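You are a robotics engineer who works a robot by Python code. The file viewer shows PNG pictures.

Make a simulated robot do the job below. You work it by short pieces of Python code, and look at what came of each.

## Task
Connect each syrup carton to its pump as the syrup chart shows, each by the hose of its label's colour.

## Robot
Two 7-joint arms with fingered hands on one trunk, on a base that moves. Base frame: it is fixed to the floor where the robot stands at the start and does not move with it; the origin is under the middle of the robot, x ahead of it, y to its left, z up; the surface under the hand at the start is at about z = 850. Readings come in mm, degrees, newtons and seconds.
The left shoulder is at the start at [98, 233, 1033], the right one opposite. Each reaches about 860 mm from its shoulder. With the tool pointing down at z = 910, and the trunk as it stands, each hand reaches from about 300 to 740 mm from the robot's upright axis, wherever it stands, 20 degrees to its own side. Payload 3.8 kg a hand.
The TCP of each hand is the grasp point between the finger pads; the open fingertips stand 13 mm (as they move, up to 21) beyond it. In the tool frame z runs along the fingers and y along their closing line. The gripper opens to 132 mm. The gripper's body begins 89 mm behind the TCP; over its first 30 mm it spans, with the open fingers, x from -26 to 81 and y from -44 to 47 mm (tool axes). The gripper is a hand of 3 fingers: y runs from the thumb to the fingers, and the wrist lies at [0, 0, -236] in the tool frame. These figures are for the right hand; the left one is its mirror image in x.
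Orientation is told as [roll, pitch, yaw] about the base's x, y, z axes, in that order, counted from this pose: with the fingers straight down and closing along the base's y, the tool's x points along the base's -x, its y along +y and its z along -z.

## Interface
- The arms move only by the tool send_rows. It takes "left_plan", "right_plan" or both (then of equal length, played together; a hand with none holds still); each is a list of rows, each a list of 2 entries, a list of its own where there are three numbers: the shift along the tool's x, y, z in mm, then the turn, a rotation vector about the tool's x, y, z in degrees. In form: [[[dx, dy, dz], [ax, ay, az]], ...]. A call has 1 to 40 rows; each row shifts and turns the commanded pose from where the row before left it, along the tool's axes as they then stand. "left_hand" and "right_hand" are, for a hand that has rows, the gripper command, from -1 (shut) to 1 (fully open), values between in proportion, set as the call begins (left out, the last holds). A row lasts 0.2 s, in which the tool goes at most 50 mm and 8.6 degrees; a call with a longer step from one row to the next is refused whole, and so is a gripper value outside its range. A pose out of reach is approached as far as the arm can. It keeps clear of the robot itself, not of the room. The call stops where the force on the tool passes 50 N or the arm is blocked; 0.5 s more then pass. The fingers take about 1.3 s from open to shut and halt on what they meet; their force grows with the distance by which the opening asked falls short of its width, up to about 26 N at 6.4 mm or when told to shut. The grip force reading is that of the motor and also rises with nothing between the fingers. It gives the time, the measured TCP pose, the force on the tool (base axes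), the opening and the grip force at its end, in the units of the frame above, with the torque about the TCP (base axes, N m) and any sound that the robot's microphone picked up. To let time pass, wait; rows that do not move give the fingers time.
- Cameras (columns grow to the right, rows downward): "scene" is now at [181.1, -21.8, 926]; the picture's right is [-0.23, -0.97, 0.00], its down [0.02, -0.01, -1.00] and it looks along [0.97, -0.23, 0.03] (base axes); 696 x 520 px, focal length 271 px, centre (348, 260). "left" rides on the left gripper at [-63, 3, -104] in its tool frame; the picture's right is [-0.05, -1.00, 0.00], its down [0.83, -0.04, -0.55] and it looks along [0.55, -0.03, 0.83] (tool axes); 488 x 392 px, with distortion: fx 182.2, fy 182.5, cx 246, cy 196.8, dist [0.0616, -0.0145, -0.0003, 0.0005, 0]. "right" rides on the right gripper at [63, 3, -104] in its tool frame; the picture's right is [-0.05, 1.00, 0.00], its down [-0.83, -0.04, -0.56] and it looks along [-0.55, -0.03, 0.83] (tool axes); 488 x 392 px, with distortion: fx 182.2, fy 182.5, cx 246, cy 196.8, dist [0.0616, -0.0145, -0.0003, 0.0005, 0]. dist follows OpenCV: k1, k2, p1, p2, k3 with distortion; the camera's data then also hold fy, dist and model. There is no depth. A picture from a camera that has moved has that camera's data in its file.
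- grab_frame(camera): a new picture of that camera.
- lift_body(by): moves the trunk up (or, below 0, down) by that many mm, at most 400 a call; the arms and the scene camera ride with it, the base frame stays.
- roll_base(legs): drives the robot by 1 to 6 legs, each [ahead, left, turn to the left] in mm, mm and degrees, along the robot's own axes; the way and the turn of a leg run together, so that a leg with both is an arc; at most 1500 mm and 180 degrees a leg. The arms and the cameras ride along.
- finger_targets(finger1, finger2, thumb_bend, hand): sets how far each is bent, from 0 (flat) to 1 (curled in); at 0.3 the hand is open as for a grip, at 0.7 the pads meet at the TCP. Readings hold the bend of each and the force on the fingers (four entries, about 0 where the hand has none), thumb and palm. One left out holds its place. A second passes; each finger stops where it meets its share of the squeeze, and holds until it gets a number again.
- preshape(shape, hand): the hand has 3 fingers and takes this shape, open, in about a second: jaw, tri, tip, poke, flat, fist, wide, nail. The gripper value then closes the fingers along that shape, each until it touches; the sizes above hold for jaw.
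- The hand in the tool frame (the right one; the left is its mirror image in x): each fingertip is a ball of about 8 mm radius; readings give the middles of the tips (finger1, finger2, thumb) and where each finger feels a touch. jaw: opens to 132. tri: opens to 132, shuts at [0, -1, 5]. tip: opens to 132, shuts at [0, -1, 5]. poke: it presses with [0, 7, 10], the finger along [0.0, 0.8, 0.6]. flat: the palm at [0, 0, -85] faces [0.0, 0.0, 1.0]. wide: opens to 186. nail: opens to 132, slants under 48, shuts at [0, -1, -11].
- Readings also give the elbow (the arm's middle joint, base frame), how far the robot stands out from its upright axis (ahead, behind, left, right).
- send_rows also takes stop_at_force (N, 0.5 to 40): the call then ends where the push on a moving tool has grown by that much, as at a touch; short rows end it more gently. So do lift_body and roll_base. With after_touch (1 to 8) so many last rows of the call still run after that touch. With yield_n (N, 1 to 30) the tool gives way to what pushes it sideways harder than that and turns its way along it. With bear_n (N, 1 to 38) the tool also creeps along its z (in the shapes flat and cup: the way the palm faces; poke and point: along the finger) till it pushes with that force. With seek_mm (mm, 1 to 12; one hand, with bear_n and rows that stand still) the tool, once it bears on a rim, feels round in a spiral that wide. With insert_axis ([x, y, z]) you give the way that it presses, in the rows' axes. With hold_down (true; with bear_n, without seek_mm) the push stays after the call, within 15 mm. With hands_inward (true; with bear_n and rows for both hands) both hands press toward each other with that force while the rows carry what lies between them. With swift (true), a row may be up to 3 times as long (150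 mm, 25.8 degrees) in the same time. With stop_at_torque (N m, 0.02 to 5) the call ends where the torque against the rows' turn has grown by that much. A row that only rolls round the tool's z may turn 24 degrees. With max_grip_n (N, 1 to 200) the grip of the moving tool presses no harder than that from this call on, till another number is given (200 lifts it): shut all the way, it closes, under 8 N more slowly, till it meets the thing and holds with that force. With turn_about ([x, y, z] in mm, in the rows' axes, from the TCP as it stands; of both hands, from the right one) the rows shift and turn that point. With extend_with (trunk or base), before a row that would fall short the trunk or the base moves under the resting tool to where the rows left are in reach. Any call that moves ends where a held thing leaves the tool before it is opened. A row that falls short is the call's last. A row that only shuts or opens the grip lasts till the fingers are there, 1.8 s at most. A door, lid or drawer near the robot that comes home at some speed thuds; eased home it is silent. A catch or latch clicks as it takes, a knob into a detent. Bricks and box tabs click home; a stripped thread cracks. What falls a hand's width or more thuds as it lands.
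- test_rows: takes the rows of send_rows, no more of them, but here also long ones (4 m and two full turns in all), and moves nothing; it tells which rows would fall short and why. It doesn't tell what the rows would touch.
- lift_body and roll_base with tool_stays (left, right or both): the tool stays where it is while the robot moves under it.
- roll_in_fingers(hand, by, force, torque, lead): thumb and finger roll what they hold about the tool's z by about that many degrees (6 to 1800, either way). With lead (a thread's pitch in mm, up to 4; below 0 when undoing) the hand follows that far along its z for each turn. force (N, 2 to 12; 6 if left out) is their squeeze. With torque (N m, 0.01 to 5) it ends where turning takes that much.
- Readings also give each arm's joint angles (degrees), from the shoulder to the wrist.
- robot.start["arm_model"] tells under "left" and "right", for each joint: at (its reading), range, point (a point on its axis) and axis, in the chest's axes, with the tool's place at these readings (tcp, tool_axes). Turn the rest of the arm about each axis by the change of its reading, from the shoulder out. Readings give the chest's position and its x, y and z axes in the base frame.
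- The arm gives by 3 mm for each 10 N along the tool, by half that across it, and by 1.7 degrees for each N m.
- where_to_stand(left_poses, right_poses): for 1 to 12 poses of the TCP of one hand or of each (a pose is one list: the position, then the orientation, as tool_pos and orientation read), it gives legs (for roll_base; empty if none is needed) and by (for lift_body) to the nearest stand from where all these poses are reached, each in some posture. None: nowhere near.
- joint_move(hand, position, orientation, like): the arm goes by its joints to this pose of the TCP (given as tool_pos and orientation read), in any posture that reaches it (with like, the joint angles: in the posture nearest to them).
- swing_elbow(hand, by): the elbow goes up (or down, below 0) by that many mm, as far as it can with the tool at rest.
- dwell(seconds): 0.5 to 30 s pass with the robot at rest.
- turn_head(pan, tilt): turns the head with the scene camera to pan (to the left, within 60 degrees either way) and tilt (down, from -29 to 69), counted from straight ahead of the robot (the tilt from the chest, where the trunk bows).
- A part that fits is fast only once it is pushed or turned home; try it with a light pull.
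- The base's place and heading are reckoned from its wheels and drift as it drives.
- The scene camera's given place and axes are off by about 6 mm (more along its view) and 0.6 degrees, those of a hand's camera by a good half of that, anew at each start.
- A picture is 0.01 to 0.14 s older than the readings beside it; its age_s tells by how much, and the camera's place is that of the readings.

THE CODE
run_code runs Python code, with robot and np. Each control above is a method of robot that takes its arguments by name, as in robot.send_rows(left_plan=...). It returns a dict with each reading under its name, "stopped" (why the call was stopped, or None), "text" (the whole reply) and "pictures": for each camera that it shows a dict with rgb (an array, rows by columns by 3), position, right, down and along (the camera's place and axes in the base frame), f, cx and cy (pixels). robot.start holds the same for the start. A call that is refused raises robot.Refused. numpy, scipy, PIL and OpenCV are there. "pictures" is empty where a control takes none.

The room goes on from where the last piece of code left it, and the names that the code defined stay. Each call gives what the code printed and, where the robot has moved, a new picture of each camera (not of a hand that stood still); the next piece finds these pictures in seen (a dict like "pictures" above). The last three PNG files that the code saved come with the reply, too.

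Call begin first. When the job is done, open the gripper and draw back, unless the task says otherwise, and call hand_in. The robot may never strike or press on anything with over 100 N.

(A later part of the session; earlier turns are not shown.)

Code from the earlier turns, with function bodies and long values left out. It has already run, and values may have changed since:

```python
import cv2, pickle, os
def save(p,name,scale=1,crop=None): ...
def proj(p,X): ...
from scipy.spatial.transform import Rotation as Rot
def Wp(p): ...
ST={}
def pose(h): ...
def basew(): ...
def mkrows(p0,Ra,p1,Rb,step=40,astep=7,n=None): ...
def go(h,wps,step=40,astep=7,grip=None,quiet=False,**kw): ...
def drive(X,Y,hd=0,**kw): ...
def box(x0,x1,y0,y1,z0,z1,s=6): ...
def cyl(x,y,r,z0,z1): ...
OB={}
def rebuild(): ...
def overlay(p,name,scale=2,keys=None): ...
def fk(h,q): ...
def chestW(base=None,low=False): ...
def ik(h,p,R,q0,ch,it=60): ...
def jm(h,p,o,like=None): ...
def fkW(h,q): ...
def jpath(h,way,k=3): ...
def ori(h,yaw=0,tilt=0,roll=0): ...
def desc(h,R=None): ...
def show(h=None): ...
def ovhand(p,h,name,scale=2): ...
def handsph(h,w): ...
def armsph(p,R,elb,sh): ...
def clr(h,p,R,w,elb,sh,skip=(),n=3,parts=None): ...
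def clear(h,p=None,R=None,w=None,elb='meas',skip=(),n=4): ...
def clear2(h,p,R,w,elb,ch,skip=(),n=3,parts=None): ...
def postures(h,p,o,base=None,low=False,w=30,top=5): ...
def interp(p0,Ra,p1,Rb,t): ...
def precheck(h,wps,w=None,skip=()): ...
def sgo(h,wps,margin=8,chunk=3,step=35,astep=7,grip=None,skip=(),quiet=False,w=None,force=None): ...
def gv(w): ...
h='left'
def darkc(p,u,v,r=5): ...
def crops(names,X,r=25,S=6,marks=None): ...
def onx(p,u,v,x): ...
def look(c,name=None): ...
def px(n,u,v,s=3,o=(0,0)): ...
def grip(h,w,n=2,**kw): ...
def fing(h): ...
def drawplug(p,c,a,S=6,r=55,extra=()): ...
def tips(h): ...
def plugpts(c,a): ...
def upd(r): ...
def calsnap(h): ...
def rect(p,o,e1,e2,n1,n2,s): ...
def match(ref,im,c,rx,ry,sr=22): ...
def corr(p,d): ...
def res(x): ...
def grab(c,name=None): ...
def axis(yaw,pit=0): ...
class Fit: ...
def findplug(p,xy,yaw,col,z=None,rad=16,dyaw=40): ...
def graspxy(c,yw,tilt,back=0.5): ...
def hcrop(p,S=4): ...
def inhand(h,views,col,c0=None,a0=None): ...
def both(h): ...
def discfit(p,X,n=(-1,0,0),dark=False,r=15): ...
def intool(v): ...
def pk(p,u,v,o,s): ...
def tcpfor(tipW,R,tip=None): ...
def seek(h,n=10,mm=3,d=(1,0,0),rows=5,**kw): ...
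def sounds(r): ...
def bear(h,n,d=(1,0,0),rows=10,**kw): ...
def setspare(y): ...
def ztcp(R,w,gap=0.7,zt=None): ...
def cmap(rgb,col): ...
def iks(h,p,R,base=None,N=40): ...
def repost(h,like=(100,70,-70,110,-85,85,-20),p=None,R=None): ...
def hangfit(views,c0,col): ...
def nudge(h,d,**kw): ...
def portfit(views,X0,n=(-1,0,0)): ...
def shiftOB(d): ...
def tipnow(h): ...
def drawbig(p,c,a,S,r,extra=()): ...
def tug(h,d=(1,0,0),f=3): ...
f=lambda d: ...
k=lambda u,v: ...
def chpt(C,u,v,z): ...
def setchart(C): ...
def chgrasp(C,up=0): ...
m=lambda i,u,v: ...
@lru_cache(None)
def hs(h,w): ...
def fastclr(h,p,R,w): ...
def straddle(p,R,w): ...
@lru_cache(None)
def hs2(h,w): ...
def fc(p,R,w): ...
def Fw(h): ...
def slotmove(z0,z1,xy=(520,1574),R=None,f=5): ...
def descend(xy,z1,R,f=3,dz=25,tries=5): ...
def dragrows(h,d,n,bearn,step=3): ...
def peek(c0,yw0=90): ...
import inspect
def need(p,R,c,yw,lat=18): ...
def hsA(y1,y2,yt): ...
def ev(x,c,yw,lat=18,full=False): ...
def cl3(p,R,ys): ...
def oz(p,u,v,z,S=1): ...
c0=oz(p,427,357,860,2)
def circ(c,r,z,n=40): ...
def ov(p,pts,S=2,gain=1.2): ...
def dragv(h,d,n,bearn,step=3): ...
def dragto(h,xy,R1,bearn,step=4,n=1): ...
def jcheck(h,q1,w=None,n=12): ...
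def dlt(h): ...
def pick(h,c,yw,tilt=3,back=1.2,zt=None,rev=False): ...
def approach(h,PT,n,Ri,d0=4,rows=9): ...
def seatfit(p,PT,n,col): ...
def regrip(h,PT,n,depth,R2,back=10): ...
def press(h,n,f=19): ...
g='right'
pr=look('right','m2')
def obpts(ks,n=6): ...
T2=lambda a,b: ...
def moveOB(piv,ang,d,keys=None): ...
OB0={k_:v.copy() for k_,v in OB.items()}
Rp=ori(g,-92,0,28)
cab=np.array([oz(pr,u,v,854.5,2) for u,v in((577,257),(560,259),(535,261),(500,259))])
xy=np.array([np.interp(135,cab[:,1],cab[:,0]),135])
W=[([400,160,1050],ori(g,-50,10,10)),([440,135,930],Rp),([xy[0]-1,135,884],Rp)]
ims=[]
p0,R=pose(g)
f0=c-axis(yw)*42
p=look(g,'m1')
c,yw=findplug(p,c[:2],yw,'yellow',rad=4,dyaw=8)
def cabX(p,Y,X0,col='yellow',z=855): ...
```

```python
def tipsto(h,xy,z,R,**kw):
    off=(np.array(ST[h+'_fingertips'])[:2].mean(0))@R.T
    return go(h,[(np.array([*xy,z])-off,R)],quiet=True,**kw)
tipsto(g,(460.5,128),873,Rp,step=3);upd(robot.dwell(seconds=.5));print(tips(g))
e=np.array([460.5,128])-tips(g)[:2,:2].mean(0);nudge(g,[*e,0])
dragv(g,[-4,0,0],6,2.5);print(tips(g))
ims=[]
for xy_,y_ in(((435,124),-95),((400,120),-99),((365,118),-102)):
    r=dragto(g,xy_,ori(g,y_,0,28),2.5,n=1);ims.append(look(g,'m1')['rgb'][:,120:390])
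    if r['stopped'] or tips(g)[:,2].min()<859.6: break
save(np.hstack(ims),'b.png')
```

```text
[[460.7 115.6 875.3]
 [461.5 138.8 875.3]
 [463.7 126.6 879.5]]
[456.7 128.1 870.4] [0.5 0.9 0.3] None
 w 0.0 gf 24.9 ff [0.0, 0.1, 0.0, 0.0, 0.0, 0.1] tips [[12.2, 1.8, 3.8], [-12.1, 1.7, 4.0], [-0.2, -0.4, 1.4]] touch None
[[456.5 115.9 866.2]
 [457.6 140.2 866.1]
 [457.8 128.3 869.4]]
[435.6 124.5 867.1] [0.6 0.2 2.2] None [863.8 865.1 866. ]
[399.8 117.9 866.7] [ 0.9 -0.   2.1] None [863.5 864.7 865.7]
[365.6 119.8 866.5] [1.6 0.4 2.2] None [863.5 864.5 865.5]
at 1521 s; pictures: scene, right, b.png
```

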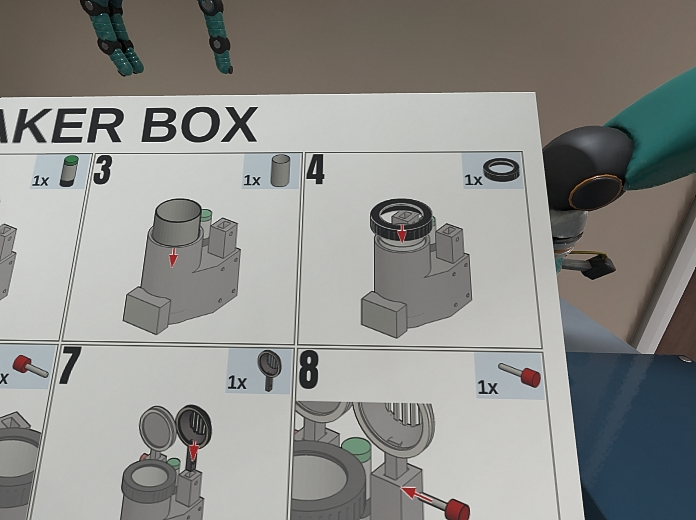

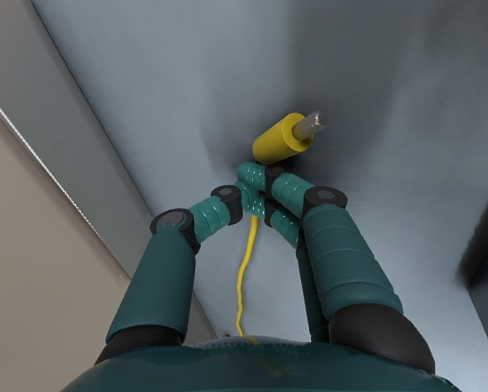

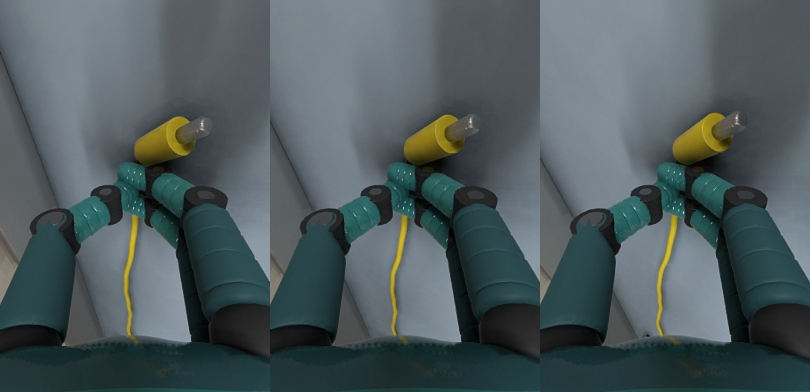

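```python
p0,R=pose(g);go(g,[(p0+[0,0,8],R)],step=1,quiet=True);go(g,[(p0+[0,0,30],R)],step=4,quiet=True)
assert sgo(g,[([360,90,930],ori(g,-105,3,0))],margin=8,w=44,grip=gv(44))
p=look(g,'m1');save(ov(p,[[360,90,851]]),'b.png')
```

```text
right pos [360.5  90.6 928.9] yaw/tilt/roll [-104.9    3.    -0.1] F [ 0.   0.4 -0.1] w 43.9 gf 0.2 elb [ 111.  -37. 1241.] q [ 96.  51. -97.  69. -75.  76.  50.]
    clear [(72, 'fing', 'stand'), (139, 'fing', 'lip'), (139, 'fing', 'wall')]
at 1531 s; pictures: scene, right, left, b.png
```

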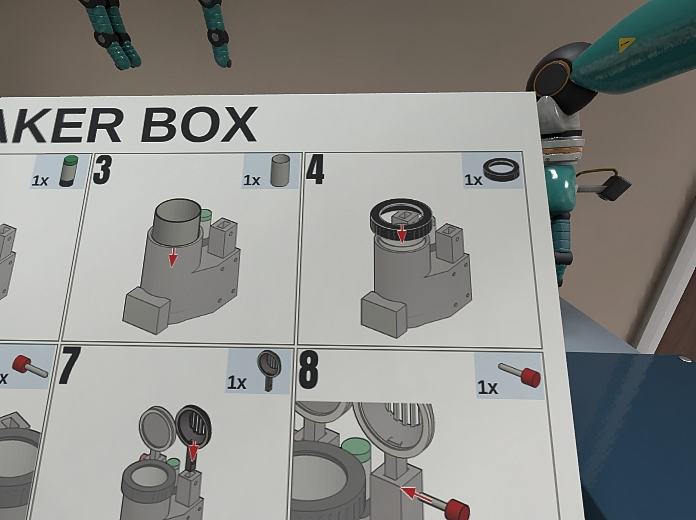

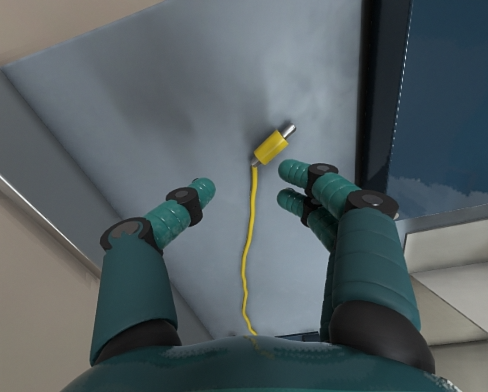

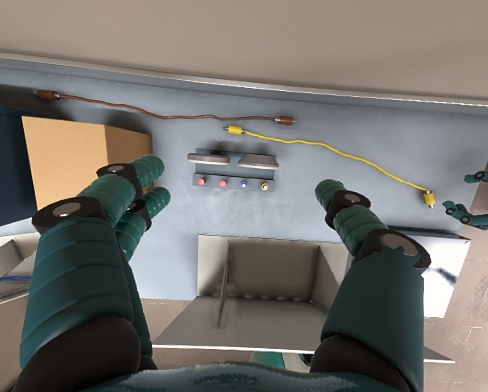

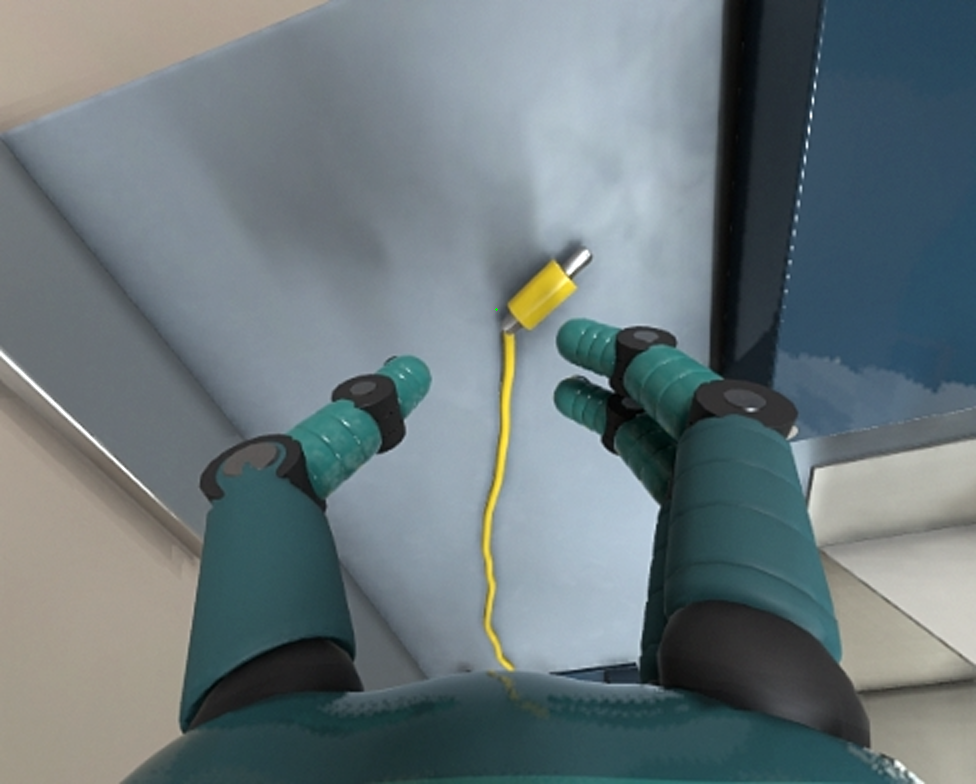

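```python
c,yw=findplug(p,oz(p,541,293,860,2)[:2],-150,'yellow',rad=4,dyaw=15)
assert sgo(g,[([*c[:2],905],ori(g,yw,3,0))],margin=8,w=36,grip=gv(36))
p=look(g,'m1');c,yw=findplug(p,c[:2],yw,'yellow',rad=4,dyaw=8);i0=drawplug(p,c,axis(yw),6,45)
def settle(h,col,c,yw,back=1.2,f=2.5):
    "tips on the bench, plug centred"
    p=look(h,'m1');c1,yw1=findplug(p,c[:2],yw,col,rad=0,dyaw=4);p0,R=pose(h);t=R.T@(c1-p0);print('in tool',t)
    sx=-1 if h=='left' else 1;d=np.array([t[0]-sx*back,t[1],0])
    if np.abs(d).max()>0.8: nudge(h,R@d)
    upd(robot.send_rows(**{h+'_plan':[[[0,0,0],[0,0,0]]]*6},bear_n=f));print(pose(h)[0],Fw(h));dlt(h)
    p=look(h,'m1');return drawplug(p,c1,axis(yw1),6,45,list(tips(h)))
Rg,xy=pick(g,c,yw);i1=settle(g,'yellow',c,yw);save(np.hstack([i0,i1]),'a.png')
```

```text
plug [336.5  87.3 860. ] yaw -154.1 score 399
right pos [337.5  87.2 906. ] yaw/tilt/roll [-153.7    3.1   -0.4] F [-0.6  0.3 -0.3] w 35.9 gf 0.1 elb [ 102.  -49. 1243.] q [  97.   53. -102.   74.  -71.   71.   99.]
    clear [(56, 'fing', 'stand'), (119, 'cam', 'stand'), (125, 'body', 'stand')]
plug [336.2  86.1 860. ] yaw -153.3 score 468
True [335.1  86.4 865.8] [0.3 0.3 0.6] [862.  861.1 860.6]
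  w 36.5 ff [0.0, 0.0, 0.0] touch-tip [None, None, None]
plug [336.   86.8 860. ] yaw -153.8 score 786
in tool [-0.9  0.2  7.4]
[336.3  88.6 864.7] [0.4 0.8 2.3]
  w 36.9 ff [0.1, 0.1, 2.5] touch-tip [None, None, [-5.8, -1.7, 9.1]]
at 1543 s; pictures: scene, right, a.png
```

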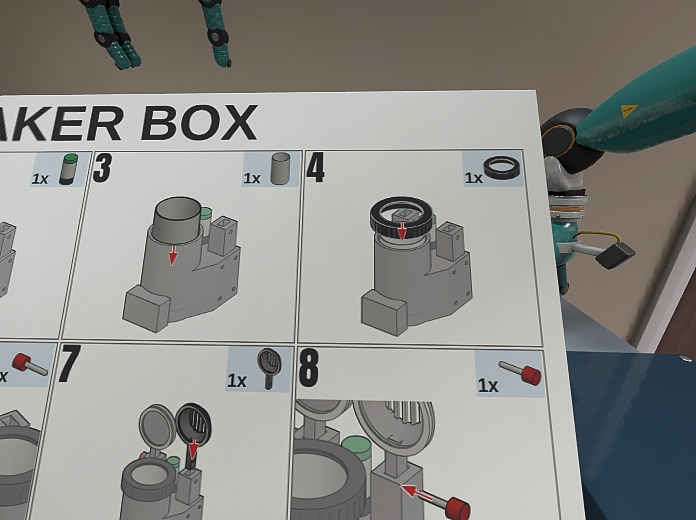

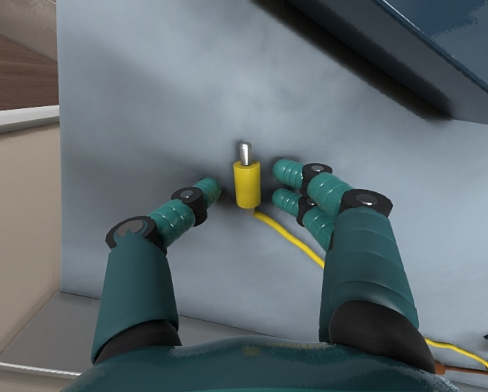

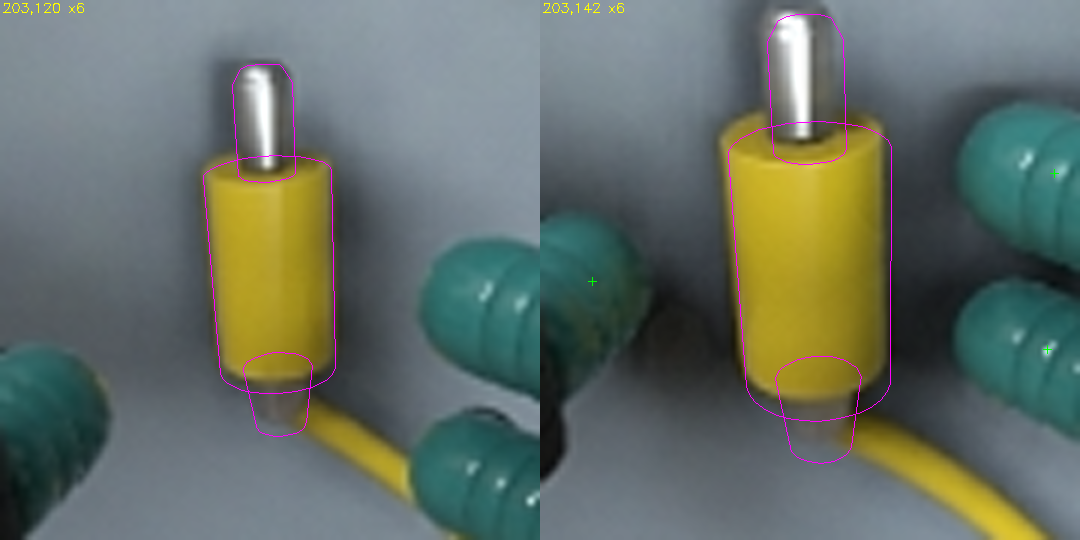

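```python
def closeup(h,up=10):
    grip(h,0,n=10,max_grip_n=5);dlt(h)
    p0,R=pose(h);r=go(h,[(p0+[0,0,up],R)],step=3,quiet=True);print(r['stopped']);dlt(h)
    upd(robot.dwell(seconds=.5));dlt(h);p=look(h,'m1');return hcrop(p,5)
p0,R=pose(g);nudge(g,R@np.array([1.2,-0.5,0]));upd(robot.send_rows(right_plan=[[[0,0,0],[0,0,0]]]*4,bear_n=2.5))
save(closeup(g),'a.png')
```

```text
w 14.6 ff [2.1, 4.7, 5.2] touch-tip [[-1.2, -4.8, -0.1], [-0.2, -4.1, 5.8], [0.4, 5.1, 1.0]]
None
  w 14.6 ff [2.2, 2.5, 4.6] touch-tip [[-1.1, -5.5, -0.1], [-0.4, -6.9, 0.2], [0.2, 6.9, -0.8]]
  w 14.6 ff [2.3, 2.4, 4.5] touch-tip [[-1.0, -6.2, 0.8], [0.4, -6.9, 0.2], [0.5, 6.2, -0.5]]
at 1549 s; pictures: scene, right, left, a.png
```

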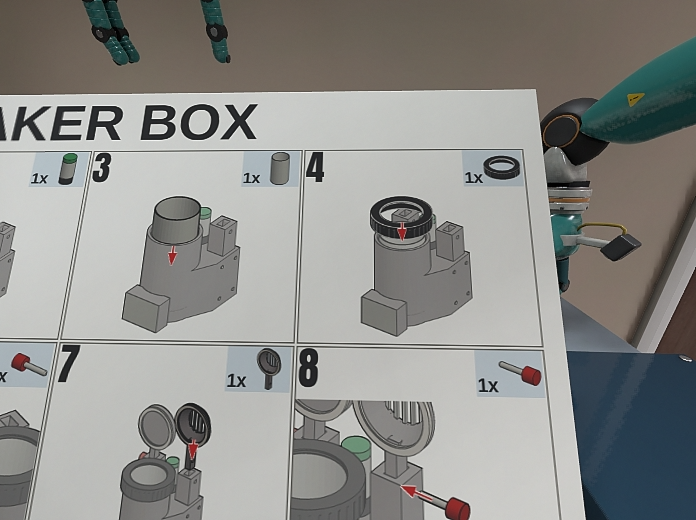

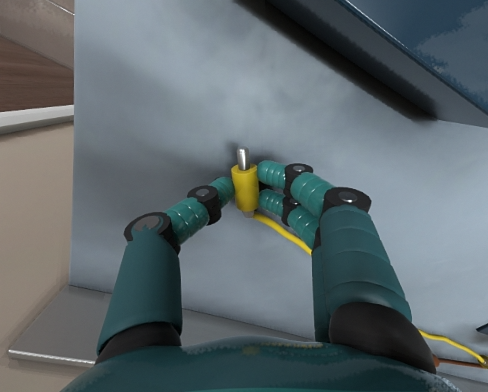

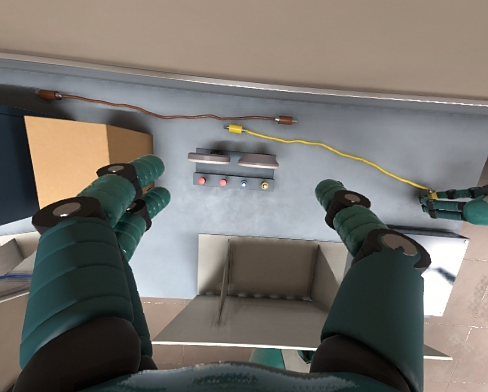

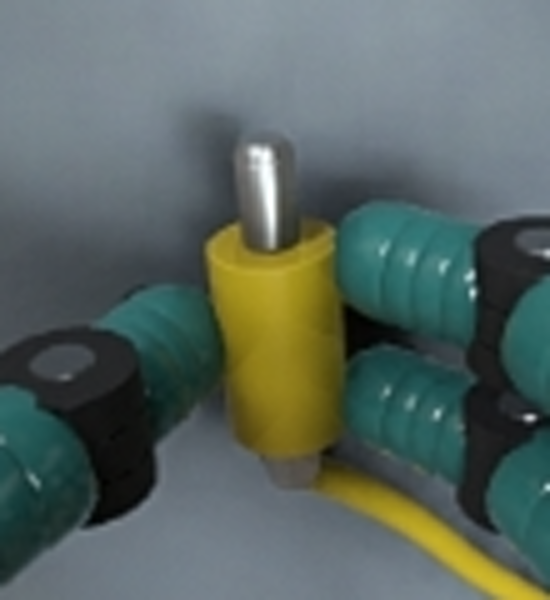

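```python
W=[([375,80,1000],ori(g,-125,3,0)),([385,50,1130],ori(g,-100,5,0)),([330,60,1200],ori(g,-90,5,8))]
print(precheck(g,W,14));ims=[]
for wp in W:
    assert sgo(g,[wp],margin=8,w=14,step=25,astep=6,chunk=4,quiet=True);dlt(g)
    ims.append(look(h,'m2')['rgb'][60:280,160:488])
save(np.hstack(ims),'a.png');show(g)
```

```text
([((59, 'fing', 'stand'), [103.0, 51.0, -97.0, 62.0, -70.0, 84.0, 64.0]), ((118, 'fing', 'wall'), [112.0, 50.0, -95.0, 48.0, -71.0, 99.0, 30.0]), ((134, 'fing', 'wall'), [121.0, 65.0, -92.0, 75.0, -72.0, 97.0, 34.0])], 0)
  w 15.1 ff [2.0, 2.8, 4.7] touch-tip [[-0.6, -6.9, 0.6], [-0.6, -6.0, -0.3], [1.4, 7.0, -0.3]]
  w 15.1 ff [2.0, 2.6, 4.7] touch-tip [[-0.8, -7.3, 0.6], [0.2, -6.7, 0.4], [0.6, 6.3, -0.7]]
  w 15.1 ff [1.9, 2.5, 4.5] touch-tip [[-0.9, -6.8, 1.4], [0.0, -6.8, 0.2], [1.0, 6.6, -0.1]]
right pos [ 331.8   58.8 1199.4] yaw/tilt/roll [-90.    4.7   7.8] F [-0.4  0.4 -0.3] w 15.1 gf 5.1 elb [  43.  -66. 1364.] q [121.  65. -91.  75. -72.  97.  34.]
    clear [(178, 'fing', 'wall'), (198, 'body', 'wall'), (218, 'fing', 'spare')]
at 1558 s; pictures: scene, right, a.png
```

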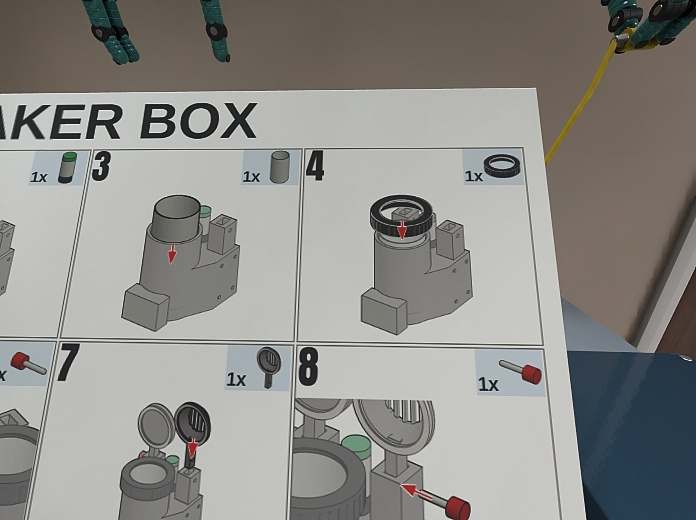

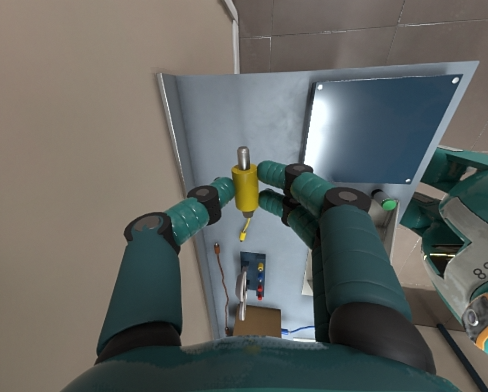

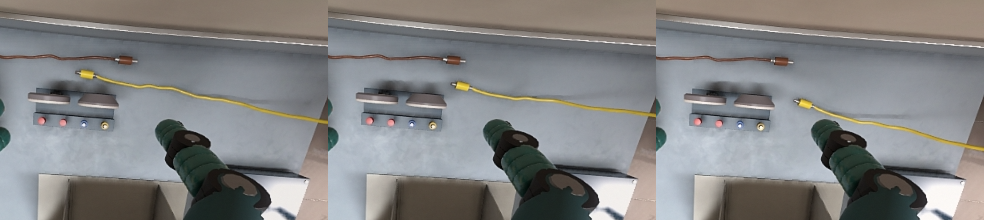

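```python
assert sgo(g,[([225,60,1225],ori(g,-90,5,14))],margin=8,w=14,step=20,astep=6,chunk=4);dlt(g)
p=look(h,'m2');im=p['rgb'].astype(int);m=((im[...,0]>130)&(im[...,1]>110)&(im[...,2]<70)).astype(np.uint8);m[:,:285]=0
e_=cv2.erode(m,np.ones((5,5),np.uint8));ys,xs=np.nonzero(e_);print(len(xs),xs.mean(),ys.mean())
c0=oz(p,xs.mean(),ys.mean(),860);print(c0);c,yw=findplug(p,c0[:2],70,'yellow',rad=4,dyaw=60)
save(drawplug(p,c,axis(yw),6,45),'a.png')
```

```text
right pos [ 224.7   60.1 1223.9] yaw/tilt/roll [-90.2   5.   14.1] F [ 0.6 -0.1 -0.4] w 15.1 gf 5.2 elb [ -27. -131. 1373.] q [127.  82. -86. 105. -70.  98.  50.]
    clear [(173, 'fing', 'spare'), (229, 'cam', 'spare'), (231, 'body', 'spare')]
  w 15.1 ff [2.0, 2.6, 4.6] touch-tip [[-0.7, -7.3, 0.9], [0.5, -6.6, -0.1], [0.4, 6.1, -0.5]]
code203:3: RuntimeWarning: Mean of empty slice.
  e_=cv2.erode(m,np.ones((5,5),np.uint8));ys,xs=np.nonzero(e_);print(len(xs),xs.mean(),ys.mean())
numpy/_core/_methods.py:144: RuntimeWarning: invalid value encountered in scalar divide
  ret = ret.dtype.type(ret / rcount)
0 nan nan
code203:4: RuntimeWarning: Mean of empty slice.
  c0=oz(p,xs.mean(),ys.mean(),860);print(c0);c,yw=findplug(p,c0[:2],70,'yellow',rad=4,dyaw=60)
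[nan nan nan]
Traceback (most recent call last):
  File "code203", line 4, in <module>
    c0=oz(p,xs.mean(),ys.mean(),860);print(c0);c,yw=findplug(p,c0[:2],70,'yellow',rad=4,dyaw=60)
                                                    ~~~~~~~~^^^^^^^^^^^^^^^^^^^^^^^^^^^^^^^^^^^^
  File "code42", line 28, in findplug
    F=Fit(p,[xy[0],xy[1],z],col);f=lambda x:-F.score([x[0],x[1],z],axis(x[2]))
  File "code42", line 19, in __init__
    s.p=p;s.S=S;u,v=proj(p,c)[0];s.o=np.array([int(u)-r,int(v)-r])
                                               ~~~^^^
ValueError: cannot convert float NaN to integer
at 1562 s; pictures: scene, right
```

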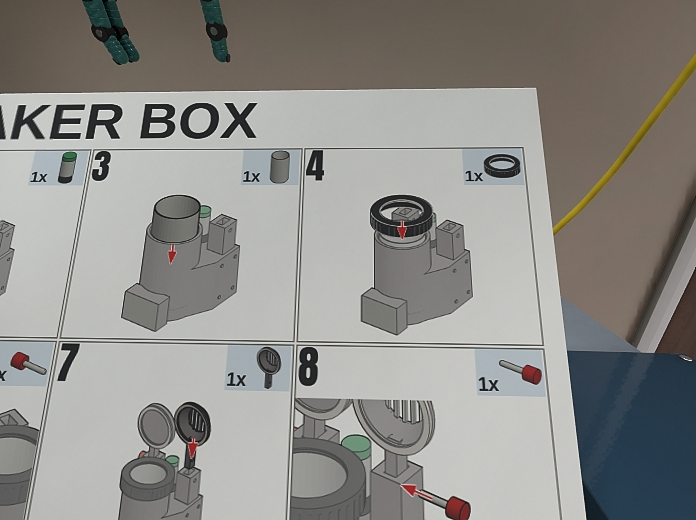

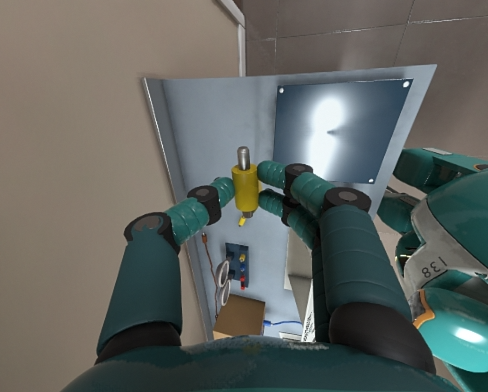

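```python
pr=look(g,'m1');c0=oz(pr,241,222,860);print(c0)
W=[([360,420,1080],ori(h,35,8,0)),([c0[0],c0[1]+5,950],ori(h,65,3,0))]
print(precheck(h,W,44))
assert sgo(h,W,margin=8,w=100,grip=gv(40),chunk=4)
p=look(h,'m2');c,yw=findplug(p,c0[:2],60,'yellow',rad=24,dyaw=60)
save(drawplug(p,c,axis(yw),6,45),'a.png');dlt(g)
```

```text
[354.1 370.5 860. ]
([((93, 'fing', 'rack'), [112.0, 37.0, -87.0, 66.0, -77.0, 89.0, -3.0]), ((75, 'upper', 'spare'), [102.0, 26.0, -91.0, 59.0, -77.0, 80.0, 27.0])], 0)
left pos [354.1 375.  948.2] yaw/tilt/roll [64.8  3.3 -0.2] F [ 0.2 -1.  -0.8] w 39.4 gf 0.1 elb [ 145.  576. 1237.] q [102.  26. -91.  60. -78.  80.  27.]
    clear [(76, 'upper', 'spare'), (77, 'fore', 'spare'), (86, 'cam', 'rack')]
plug [347.  362.5 860. ] yaw 67.1 score 258
  w 14.4 ff [1.4, 2.8, 4.0] touch-tip [[0.5, -7.3, 0.0], [0.5, -6.4, -0.6], [-0.3, 7.0, -0.3]]
at 1568 s; pictures: scene, left, a.png
```

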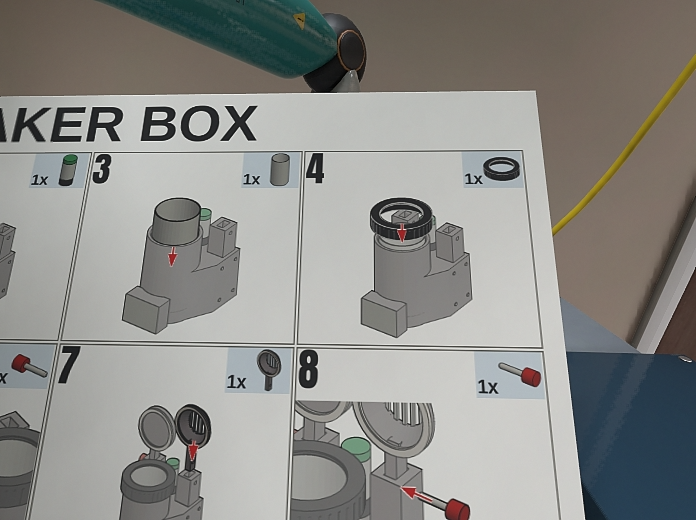

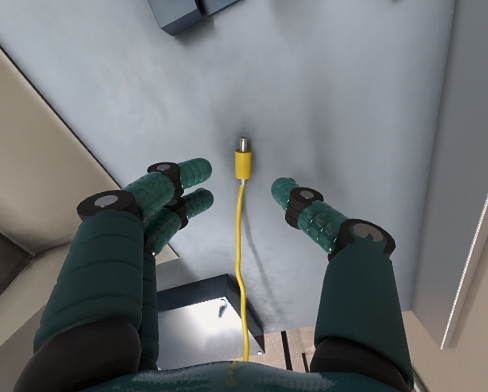

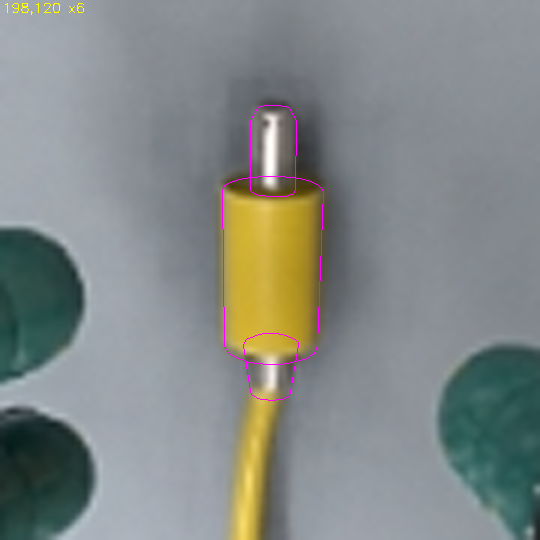

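```python
print(precheck(h,[([*c[:2],864],ori(h,yw,3,0))],40))
assert sgo(h,[([*c[:2],895],ori(h,yw,3,0))],margin=8,w=40,quiet=True)
Rg,xy=pick(h,c,yw);i1=settle(h,'yellow',c,yw,back=0.8);show(h)
i2=closeup(h);dlt(g);save(i1,'a.png');save(i2,'b.png')
```

```text
([((23, 'fore', 'spare'), [95.0, 21.0, -94.0, 56.0, -81.0, 74.0, 30.0])], 0)
True [347.1 361.  868.6] [0. 0. 1.] [865.3 863.4 863.7]
  w 40.1 ff [0.0, 0.0, 0.0] touch-tip [None, None, None]
plug [345.9 362.5 860. ] yaw 65.7 score 795
in tool [-0.3  2.   9.7]
[344.3 360.1 865.2] [-0.   0.2  3.7]
  w 39.0 ff [0.0, 0.1, 3.5] touch-tip [None, None, [5.4, -4.2, 10.0]]
left pos [344.3 360.1 865.2] yaw/tilt/roll [67.1  3.   0.7] F [ 0.  -0.2  3.5] w 38.8 gf 0.0 elb [ 143.  554. 1184.] q [ 95.  20. -94.  55. -81.  75.  30.]
    clear [(22, 'fore', 'spare'), (25, 'upper', 'spare'), (68, 'cam', 'rack')]
  w 13.3 ff [2.7, 3.2, 7.0] touch-tip [[0.8, -6.0, -1.2], [0.7, -5.0, 3.0], [0.8, 4.3, 4.7]]
None
  w 13.0 ff [2.7, 2.2, 4.9] touch-tip [[1.0, -7.9, -0.4], [0.1, -6.4, 0.5], [-0.3, 6.4, 2.5]]
  w 13.0 ff [2.7, 2.3, 4.8] touch-tip [[1.4, -7.5, -0.2], [-0.5, -6.3, 0.6], [0.3, 7.1, 2.6]]
  w 14.7 ff [2.2, 2.3, 4.5] touch-tip [[-1.1, -5.8, -0.3], [0.6, -6.9, -0.3], [0.4, 6.4, -0.2]]
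at 1582 s; pictures: scene, right, left, a.png, b.png
```

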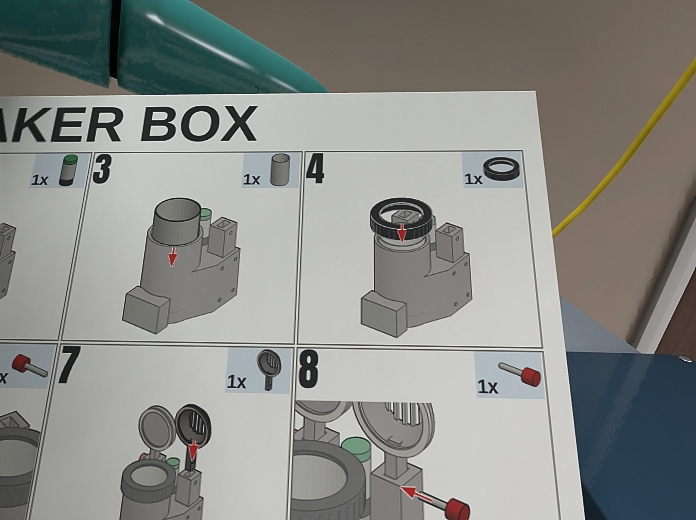

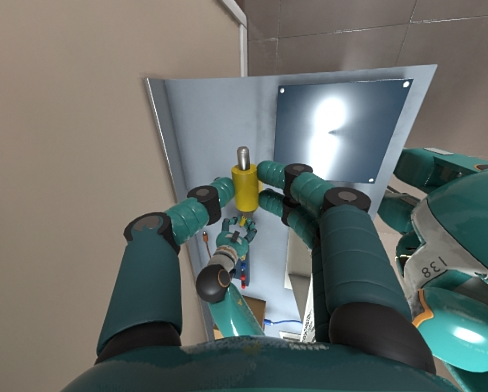

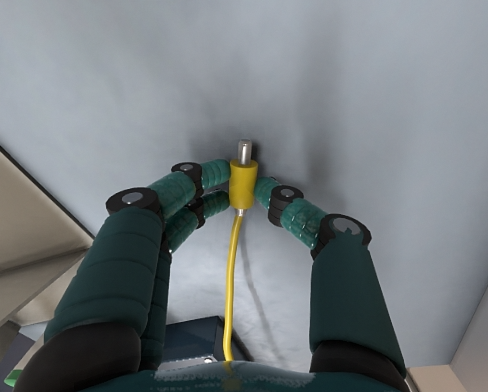

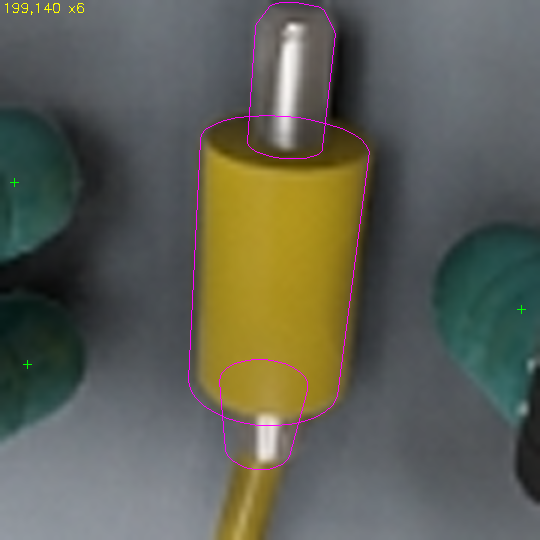

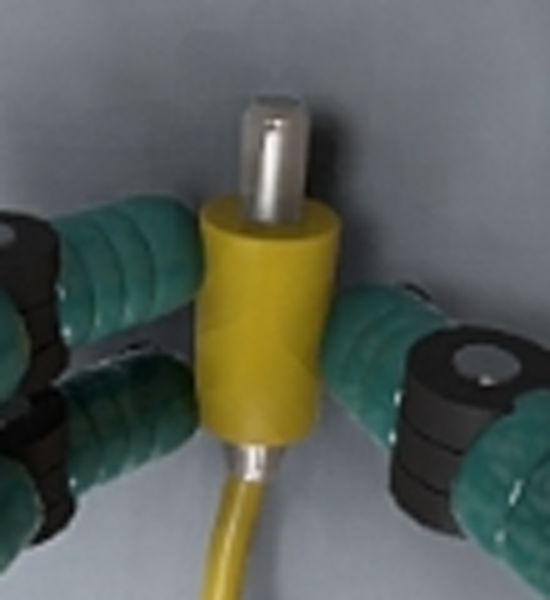

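```python
def go2(L,Rr,step=25,astep=5,**kw):
    (pl0,Rl0),(pr0,Rr0)=pose('left'),pose('right')
    n=max(len(mkrows(pl0,Rl0,np.array(L[0],float),L[1],step,astep)),len(mkrows(pr0,Rr0,np.array(Rr[0],float),Rr[1],step,astep)))
    def rows(p0,R0_,p1,R1):
        out=[];p,R=p0,R0_
        for t in np.arange(1,n+1)/n:
            pp,RR=interp(p0,R0_,np.array(p1,float),R1,t);out.append([(R.T@(pp-p)).tolist(),Rot.from_matrix(R.T@RR).as_rotvec(degrees=True).tolist()]);p,R=pp,RR
        return out
    r=upd(robot.send_rows(left_plan=rows(pl0,Rl0,*L),right_plan=rows(pr0,Rr0,*Rr),**kw))
    e=[np.linalg.norm(pose(a)[0]-np.array(b[0])) for a,b in(('left',L),('right',Rr))]
    print('go2',r['stopped'],np.round(e,1),'span %.0f'%np.linalg.norm(pose('left')[0]-pose('right')[0]),[l for l in r['text'].split('\n') if 'short' in l]);return not r['stopped'] and max(e)<12
WL=[([340,380,1000],ori(h,65,3,0)),([320,420,1200],ori(h,55,12,0)),([260,500,1340],ori(h,30,42,0))]
WR=[([240,60,1225],ori(g,-85,8,10)),([270,90,1270],ori(g,-60,20,5)),([260,170,1340],ori(g,-30,42,0))]
print(precheck(h,WL,14));print(precheck(g,WR,14))
for a,b in zip(WL,WR):
    assert go2(a,b);dlt(h);dlt(g)
show(h);show(g)
```

```text
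([((41, 'fore', 'spare'), [106.0, 31.0, -89.0, 65.0, -75.0, 84.0, 29.0]), ((105, 'fing', 'rack'), [123.0, 37.0, -86.0, 64.0, -73.0, 103.0, 16.0]), ((161, 'fing', 'spare'), [139.0, 57.0, -84.0, 97.0, -87.0, 106.0, 2.0])], 0)
([((182, 'fing', 'spare'), [126.0, 77.0, -87.0, 98.0, -70.0, 101.0, 42.0]), ((188, 'fing', 'spare'), [129.0, 66.0, -87.0, 88.0, -76.0, 107.0, 18.0]), ((212, 'fing', 'spare'), [138.0, 59.0, -83.0, 97.0, -87.0, 106.0, 1.0])], 0)
go2 None [1.8 3.4] span 406 []
  w 13.0 ff [2.7, 2.2, 4.9] touch-tip [[0.5, -7.3, -1.0], [-0.6, -6.1, 1.5], [0.1, 6.5, 2.2]]
  w 14.7 ff [2.2, 2.2, 4.5] touch-tip [[-0.5, -7.2, 0.9], [-0.2, -7.0, 0.0], [0.6, 6.6, 0.2]]
go2 None [2.3 1.7] span 341 []
  w 13.1 ff [2.6, 2.5, 4.9] touch-tip [[1.6, -5.8, 0.9], [-0.1, -6.0, 0.8], [0.9, 7.1, 1.8]]
  w 14.7 ff [2.2, 2.2, 4.4] touch-tip [[-1.3, -6.4, 0.4], [0.8, -6.9, 0.1], [0.5, 6.2, -0.3]]
go2 None [2.5 2.5] span 327 []
  w 13.1 ff [2.5, 2.4, 4.8] touch-tip [[1.2, -5.7, 1.3], [0.0, -6.4, 1.2], [0.3, 7.6, 2.5]]
  w 14.9 ff [2.2, 2.6, 4.7] touch-tip [[-1.1, -6.7, -0.4], [1.2, -6.7, 0.5], [0.2, 5.1, -0.4]]
left pos [ 262.   499.3 1341.4] yaw/tilt/roll [30.1 42.   0.1] F [-0.1  0.1 -0.3] w 13.1 gf 5.0 elb [  10.  685. 1449.] q [142.  57. -88.  96. -85. 104.   1.]
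    clear [(229, 'fing', 'spare'), (270, 'upper', 'spare'), (272, 'cam', 'spare')]
right pos [ 261.4  172.  1339.5] yaw/tilt/roll [-29.7  41.8   0.1] F [ 0.1 -0.6 -0.4] w 14.9 gf 5.1 elb [   0.  -15. 1452.] q [143.  59. -90.  98. -84. 102.   1.]
    clear [(235, 'fing', 'spare'), (271, 'cam', 'spare'), (282, 'fing', 'wall')]
at 1591 s; pictures: scene, right, left
```

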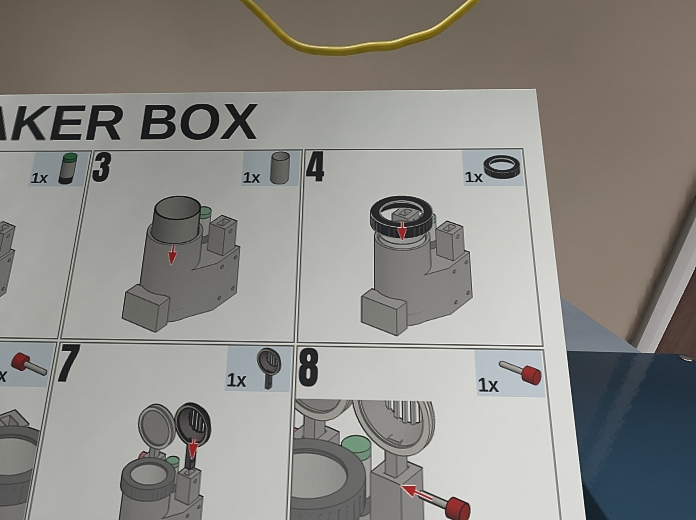

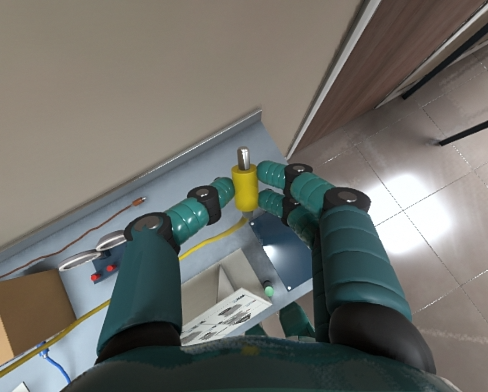

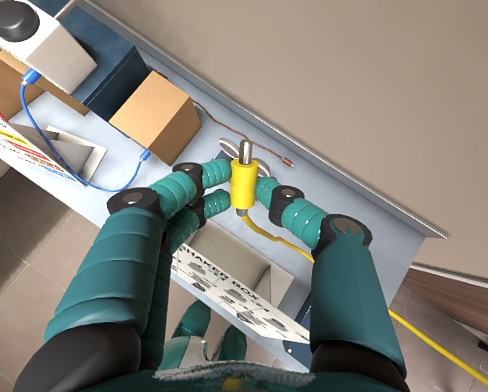

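```python
s=look('scene','s1');print(onx(s,335,52,245),basew())
upd(robot.turn_head(pan=15,tilt=8))
drive(-235,1270,0);dlt(h);dlt(g);show(h);show(g)
s=look('scene','s1')
```

```text
[ 245.   356.7 1158.6] [-200.3  338.6    0. ]
base [-236.8 1274.4   -0.7] None
  w 13.1 ff [2.4, 2.4, 4.8] touch-tip [[1.6, -6.1, 0.7], [0.1, -6.4, 0.6], [-0.1, 6.7, 1.5]]
  w 14.9 ff [2.2, 2.6, 4.7] touch-tip [[-0.2, -7.4, -0.4], [0.8, -6.4, 0.0], [0.8, 4.9, 0.3]]
left pos [ 227.8 1431.4 1341.1] yaw/tilt/roll [29.9 41.8  0.1] F [0.6 0.5 0.4] w 13.1 gf 5.0 elb [ -21. 1618. 1446.] q [142.  57. -88.  96. -86. 104.   1.]
    clear [(191, 'fing', 'pump1'), (207, 'fing', 'pump2'), (270, 'fing', 'pipe1')]
right pos [ 226.6 1102.6 1339.9] yaw/tilt/roll [-29.9  41.8   0.2] F [-1.1 -0.4 -0.5] w 14.9 gf 5.3 elb [ -38.  916. 1450.] q [143.  59. -90.  98. -84. 102.   1.]
    clear [(189, 'fing', 'pump4'), (196, 'fing', 'pump3'), (231, 'fing', 'chart')]
at 1602 s; pictures: scene, right, left
```

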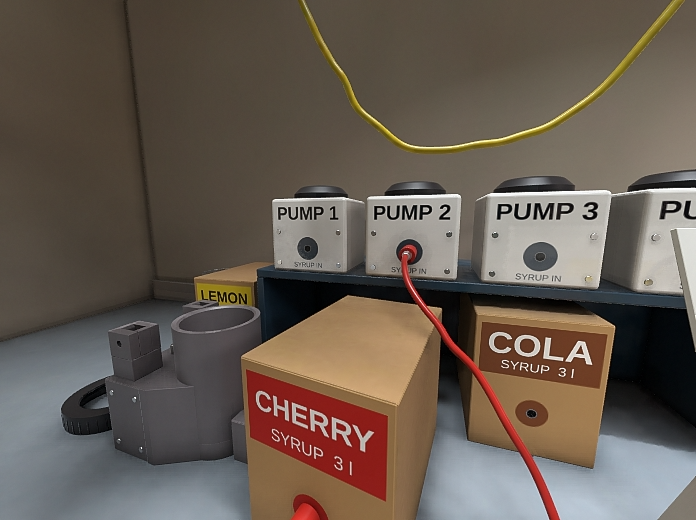

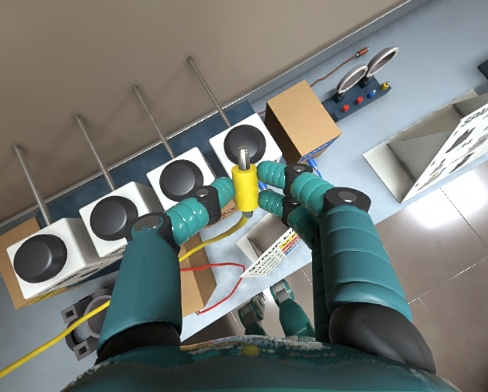

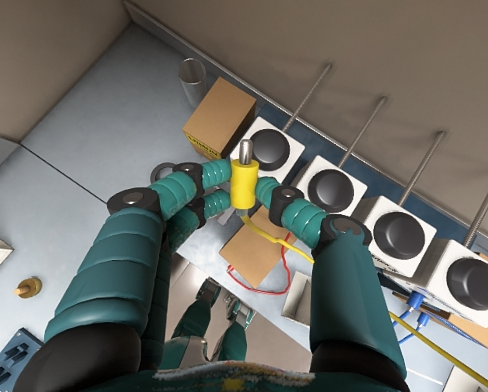

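```python
pl=look(h,'m1');pr=look(g,'m2')
obs=[oz(pl,u,v,1002) for u,v in((220.5,252.5),(252,289.5),(223,77),(256,98.5),(182.5,127.5))]
ref=np.array([[108,1440],[89,1321],[497,1695],[499.5,1576],[318,1690]])
print(np.array(obs)[:,:2]-ref)
for k_ in OB0: OB[k_]=OB0[k_].copy()
d=np.median(np.array(obs)[:,:2]-ref,0);print(d);moveOB((300,1500),0,d)
for X0 in([282.7+d[0],1462+d[1],1065.3],[282.7+d[0],1193+d[1],1065.3]): print(discfit(s,X0)[0])
for b in((-200,1280,0),(-200,1280,12),(-210,1280,20)):
    ch=chestW(b);print(b)
    for hh,pp,RR,q0 in((g,[245+d[0],1462+d[1],1070],ori(g,0,3,0),[110,20,-90,60,-70,80,0]),(g,[255+d[0],1462+d[1],1070],ori(g,0,12,0),[110,20,-90,60,-70,80,0]),(h,[150,1700,1120],ori(h,20,10,0),[100,90,-80,100,-70,80,-40]),(h,[286+d[0],1634+d[1],906],ori(h,0,3,0),[90,60,-100,70,-70,60,-50])):
        q,e,ok=ik(hh,pp,RR,q0,ch);print('  ',hh,ok,q.round(),e.round(),clear2(hh,np.array(pp,float),RR,14,e,ch,n=3))
save(ov(pl,obpts(['lemon','cherry','pump1','cast'],12)),'a.png')
```

```text
[[ 18.4 -16.4]
 [  8.5  -5.9]
 [ 20.  -18. ]
 [ 15.8  -7.3]
 [ 19.2  -5.4]]
[18.4 -7.3]
[ 301.1 1453.8 1065.3]
[ 301.1 1179.5 1064.2]
(-200, 1280, 0)
   right True [120.   2. -84.  43. -69.  90. -26.] [  97. 1199. 1289.] [(17, 'fing', 'pump1'), (26, 'cam', 'pump1'), (34, 'fing', 'pump2')]
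   right True [122.   6. -86.  54. -75.  83. -18.] [ 101. 1182. 1304.] [(7, 'fing', 'pump1'), (32, 'fing', 'pump2'), (32, 'fing', 'shelf')]
   left True [105. 110. -79. 119. -74.  91. -38.] [-150. 1822. 1303.] [(138, 'fing', 'cast'), (197, 'fing', 'pump1'), (206, 'fing', 'lemon')]
   left True [  96.   72. -103.   89.  -78.   63.  -57.] [  44. 1748. 1257.] [(2, 'fing', 'cast'), (7, 'body', 'cast'), (8, 'cam', 'lemon')]
(-200, 1280, 12)
   right True [117.  21. -87.  63. -69.  87. -13.] [ 158. 1171. 1308.] [(17, 'fing', 'pump1'), (26, 'cam', 'pump1'), (34, 'fing', 'pump2')]
   right True [120.  22. -90.  71. -75.  82.  -7.] [ 154. 1165. 1322.] [(7, 'fing', 'pump1'), (32, 'fing', 'pump2'), (32, 'fing', 'shelf')]
   left True [106.  91. -79. 110. -75.  89. -40.] [-157. 1812. 1311.] [(138, 'fing', 'cast'), (197, 'fing', 'pump1'), (206, 'fing', 'lemon')]
   left True [  97.   53. -100.   74.  -75.   67.  -64.] [  24. 1720. 1238.] [(2, 'fing', 'cast'), (7, 'body', 'cast'), (8, 'cam', 'lemon')]
(-210, 1280, 20)
   right True [115.  32. -88.  72. -70.  86.  -8.] [ 183. 1163. 1314.] [(17, 'fing', 'pump1'), (26, 'cam', 'pump1'), (34, 'fing', 'pump2')]
   right True [118.  33. -92.  79. -76.  81.  -2.] [ 178. 1160. 1329.] [(7, 'fing', 'pump1'), (32, 'fing', 'pump2'), (32, 'fing', 'shelf')]
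   left True [107.  77. -79. 100. -77.  89. -43.] [-164. 1796. 1313.] [(138, 'fing', 'cast'), (197, 'fing', 'pump1'), (206, 'fing', 'lemon')]
   left True [ 97.  37. -97.  57. -73.  71. -73.] [   8. 1682. 1217.] [(2, 'fing', 'cast'), (7, 'body', 'cast'), (8, 'cam', 'lemon')]
at 1603 s; pictures: scene, a.png
```

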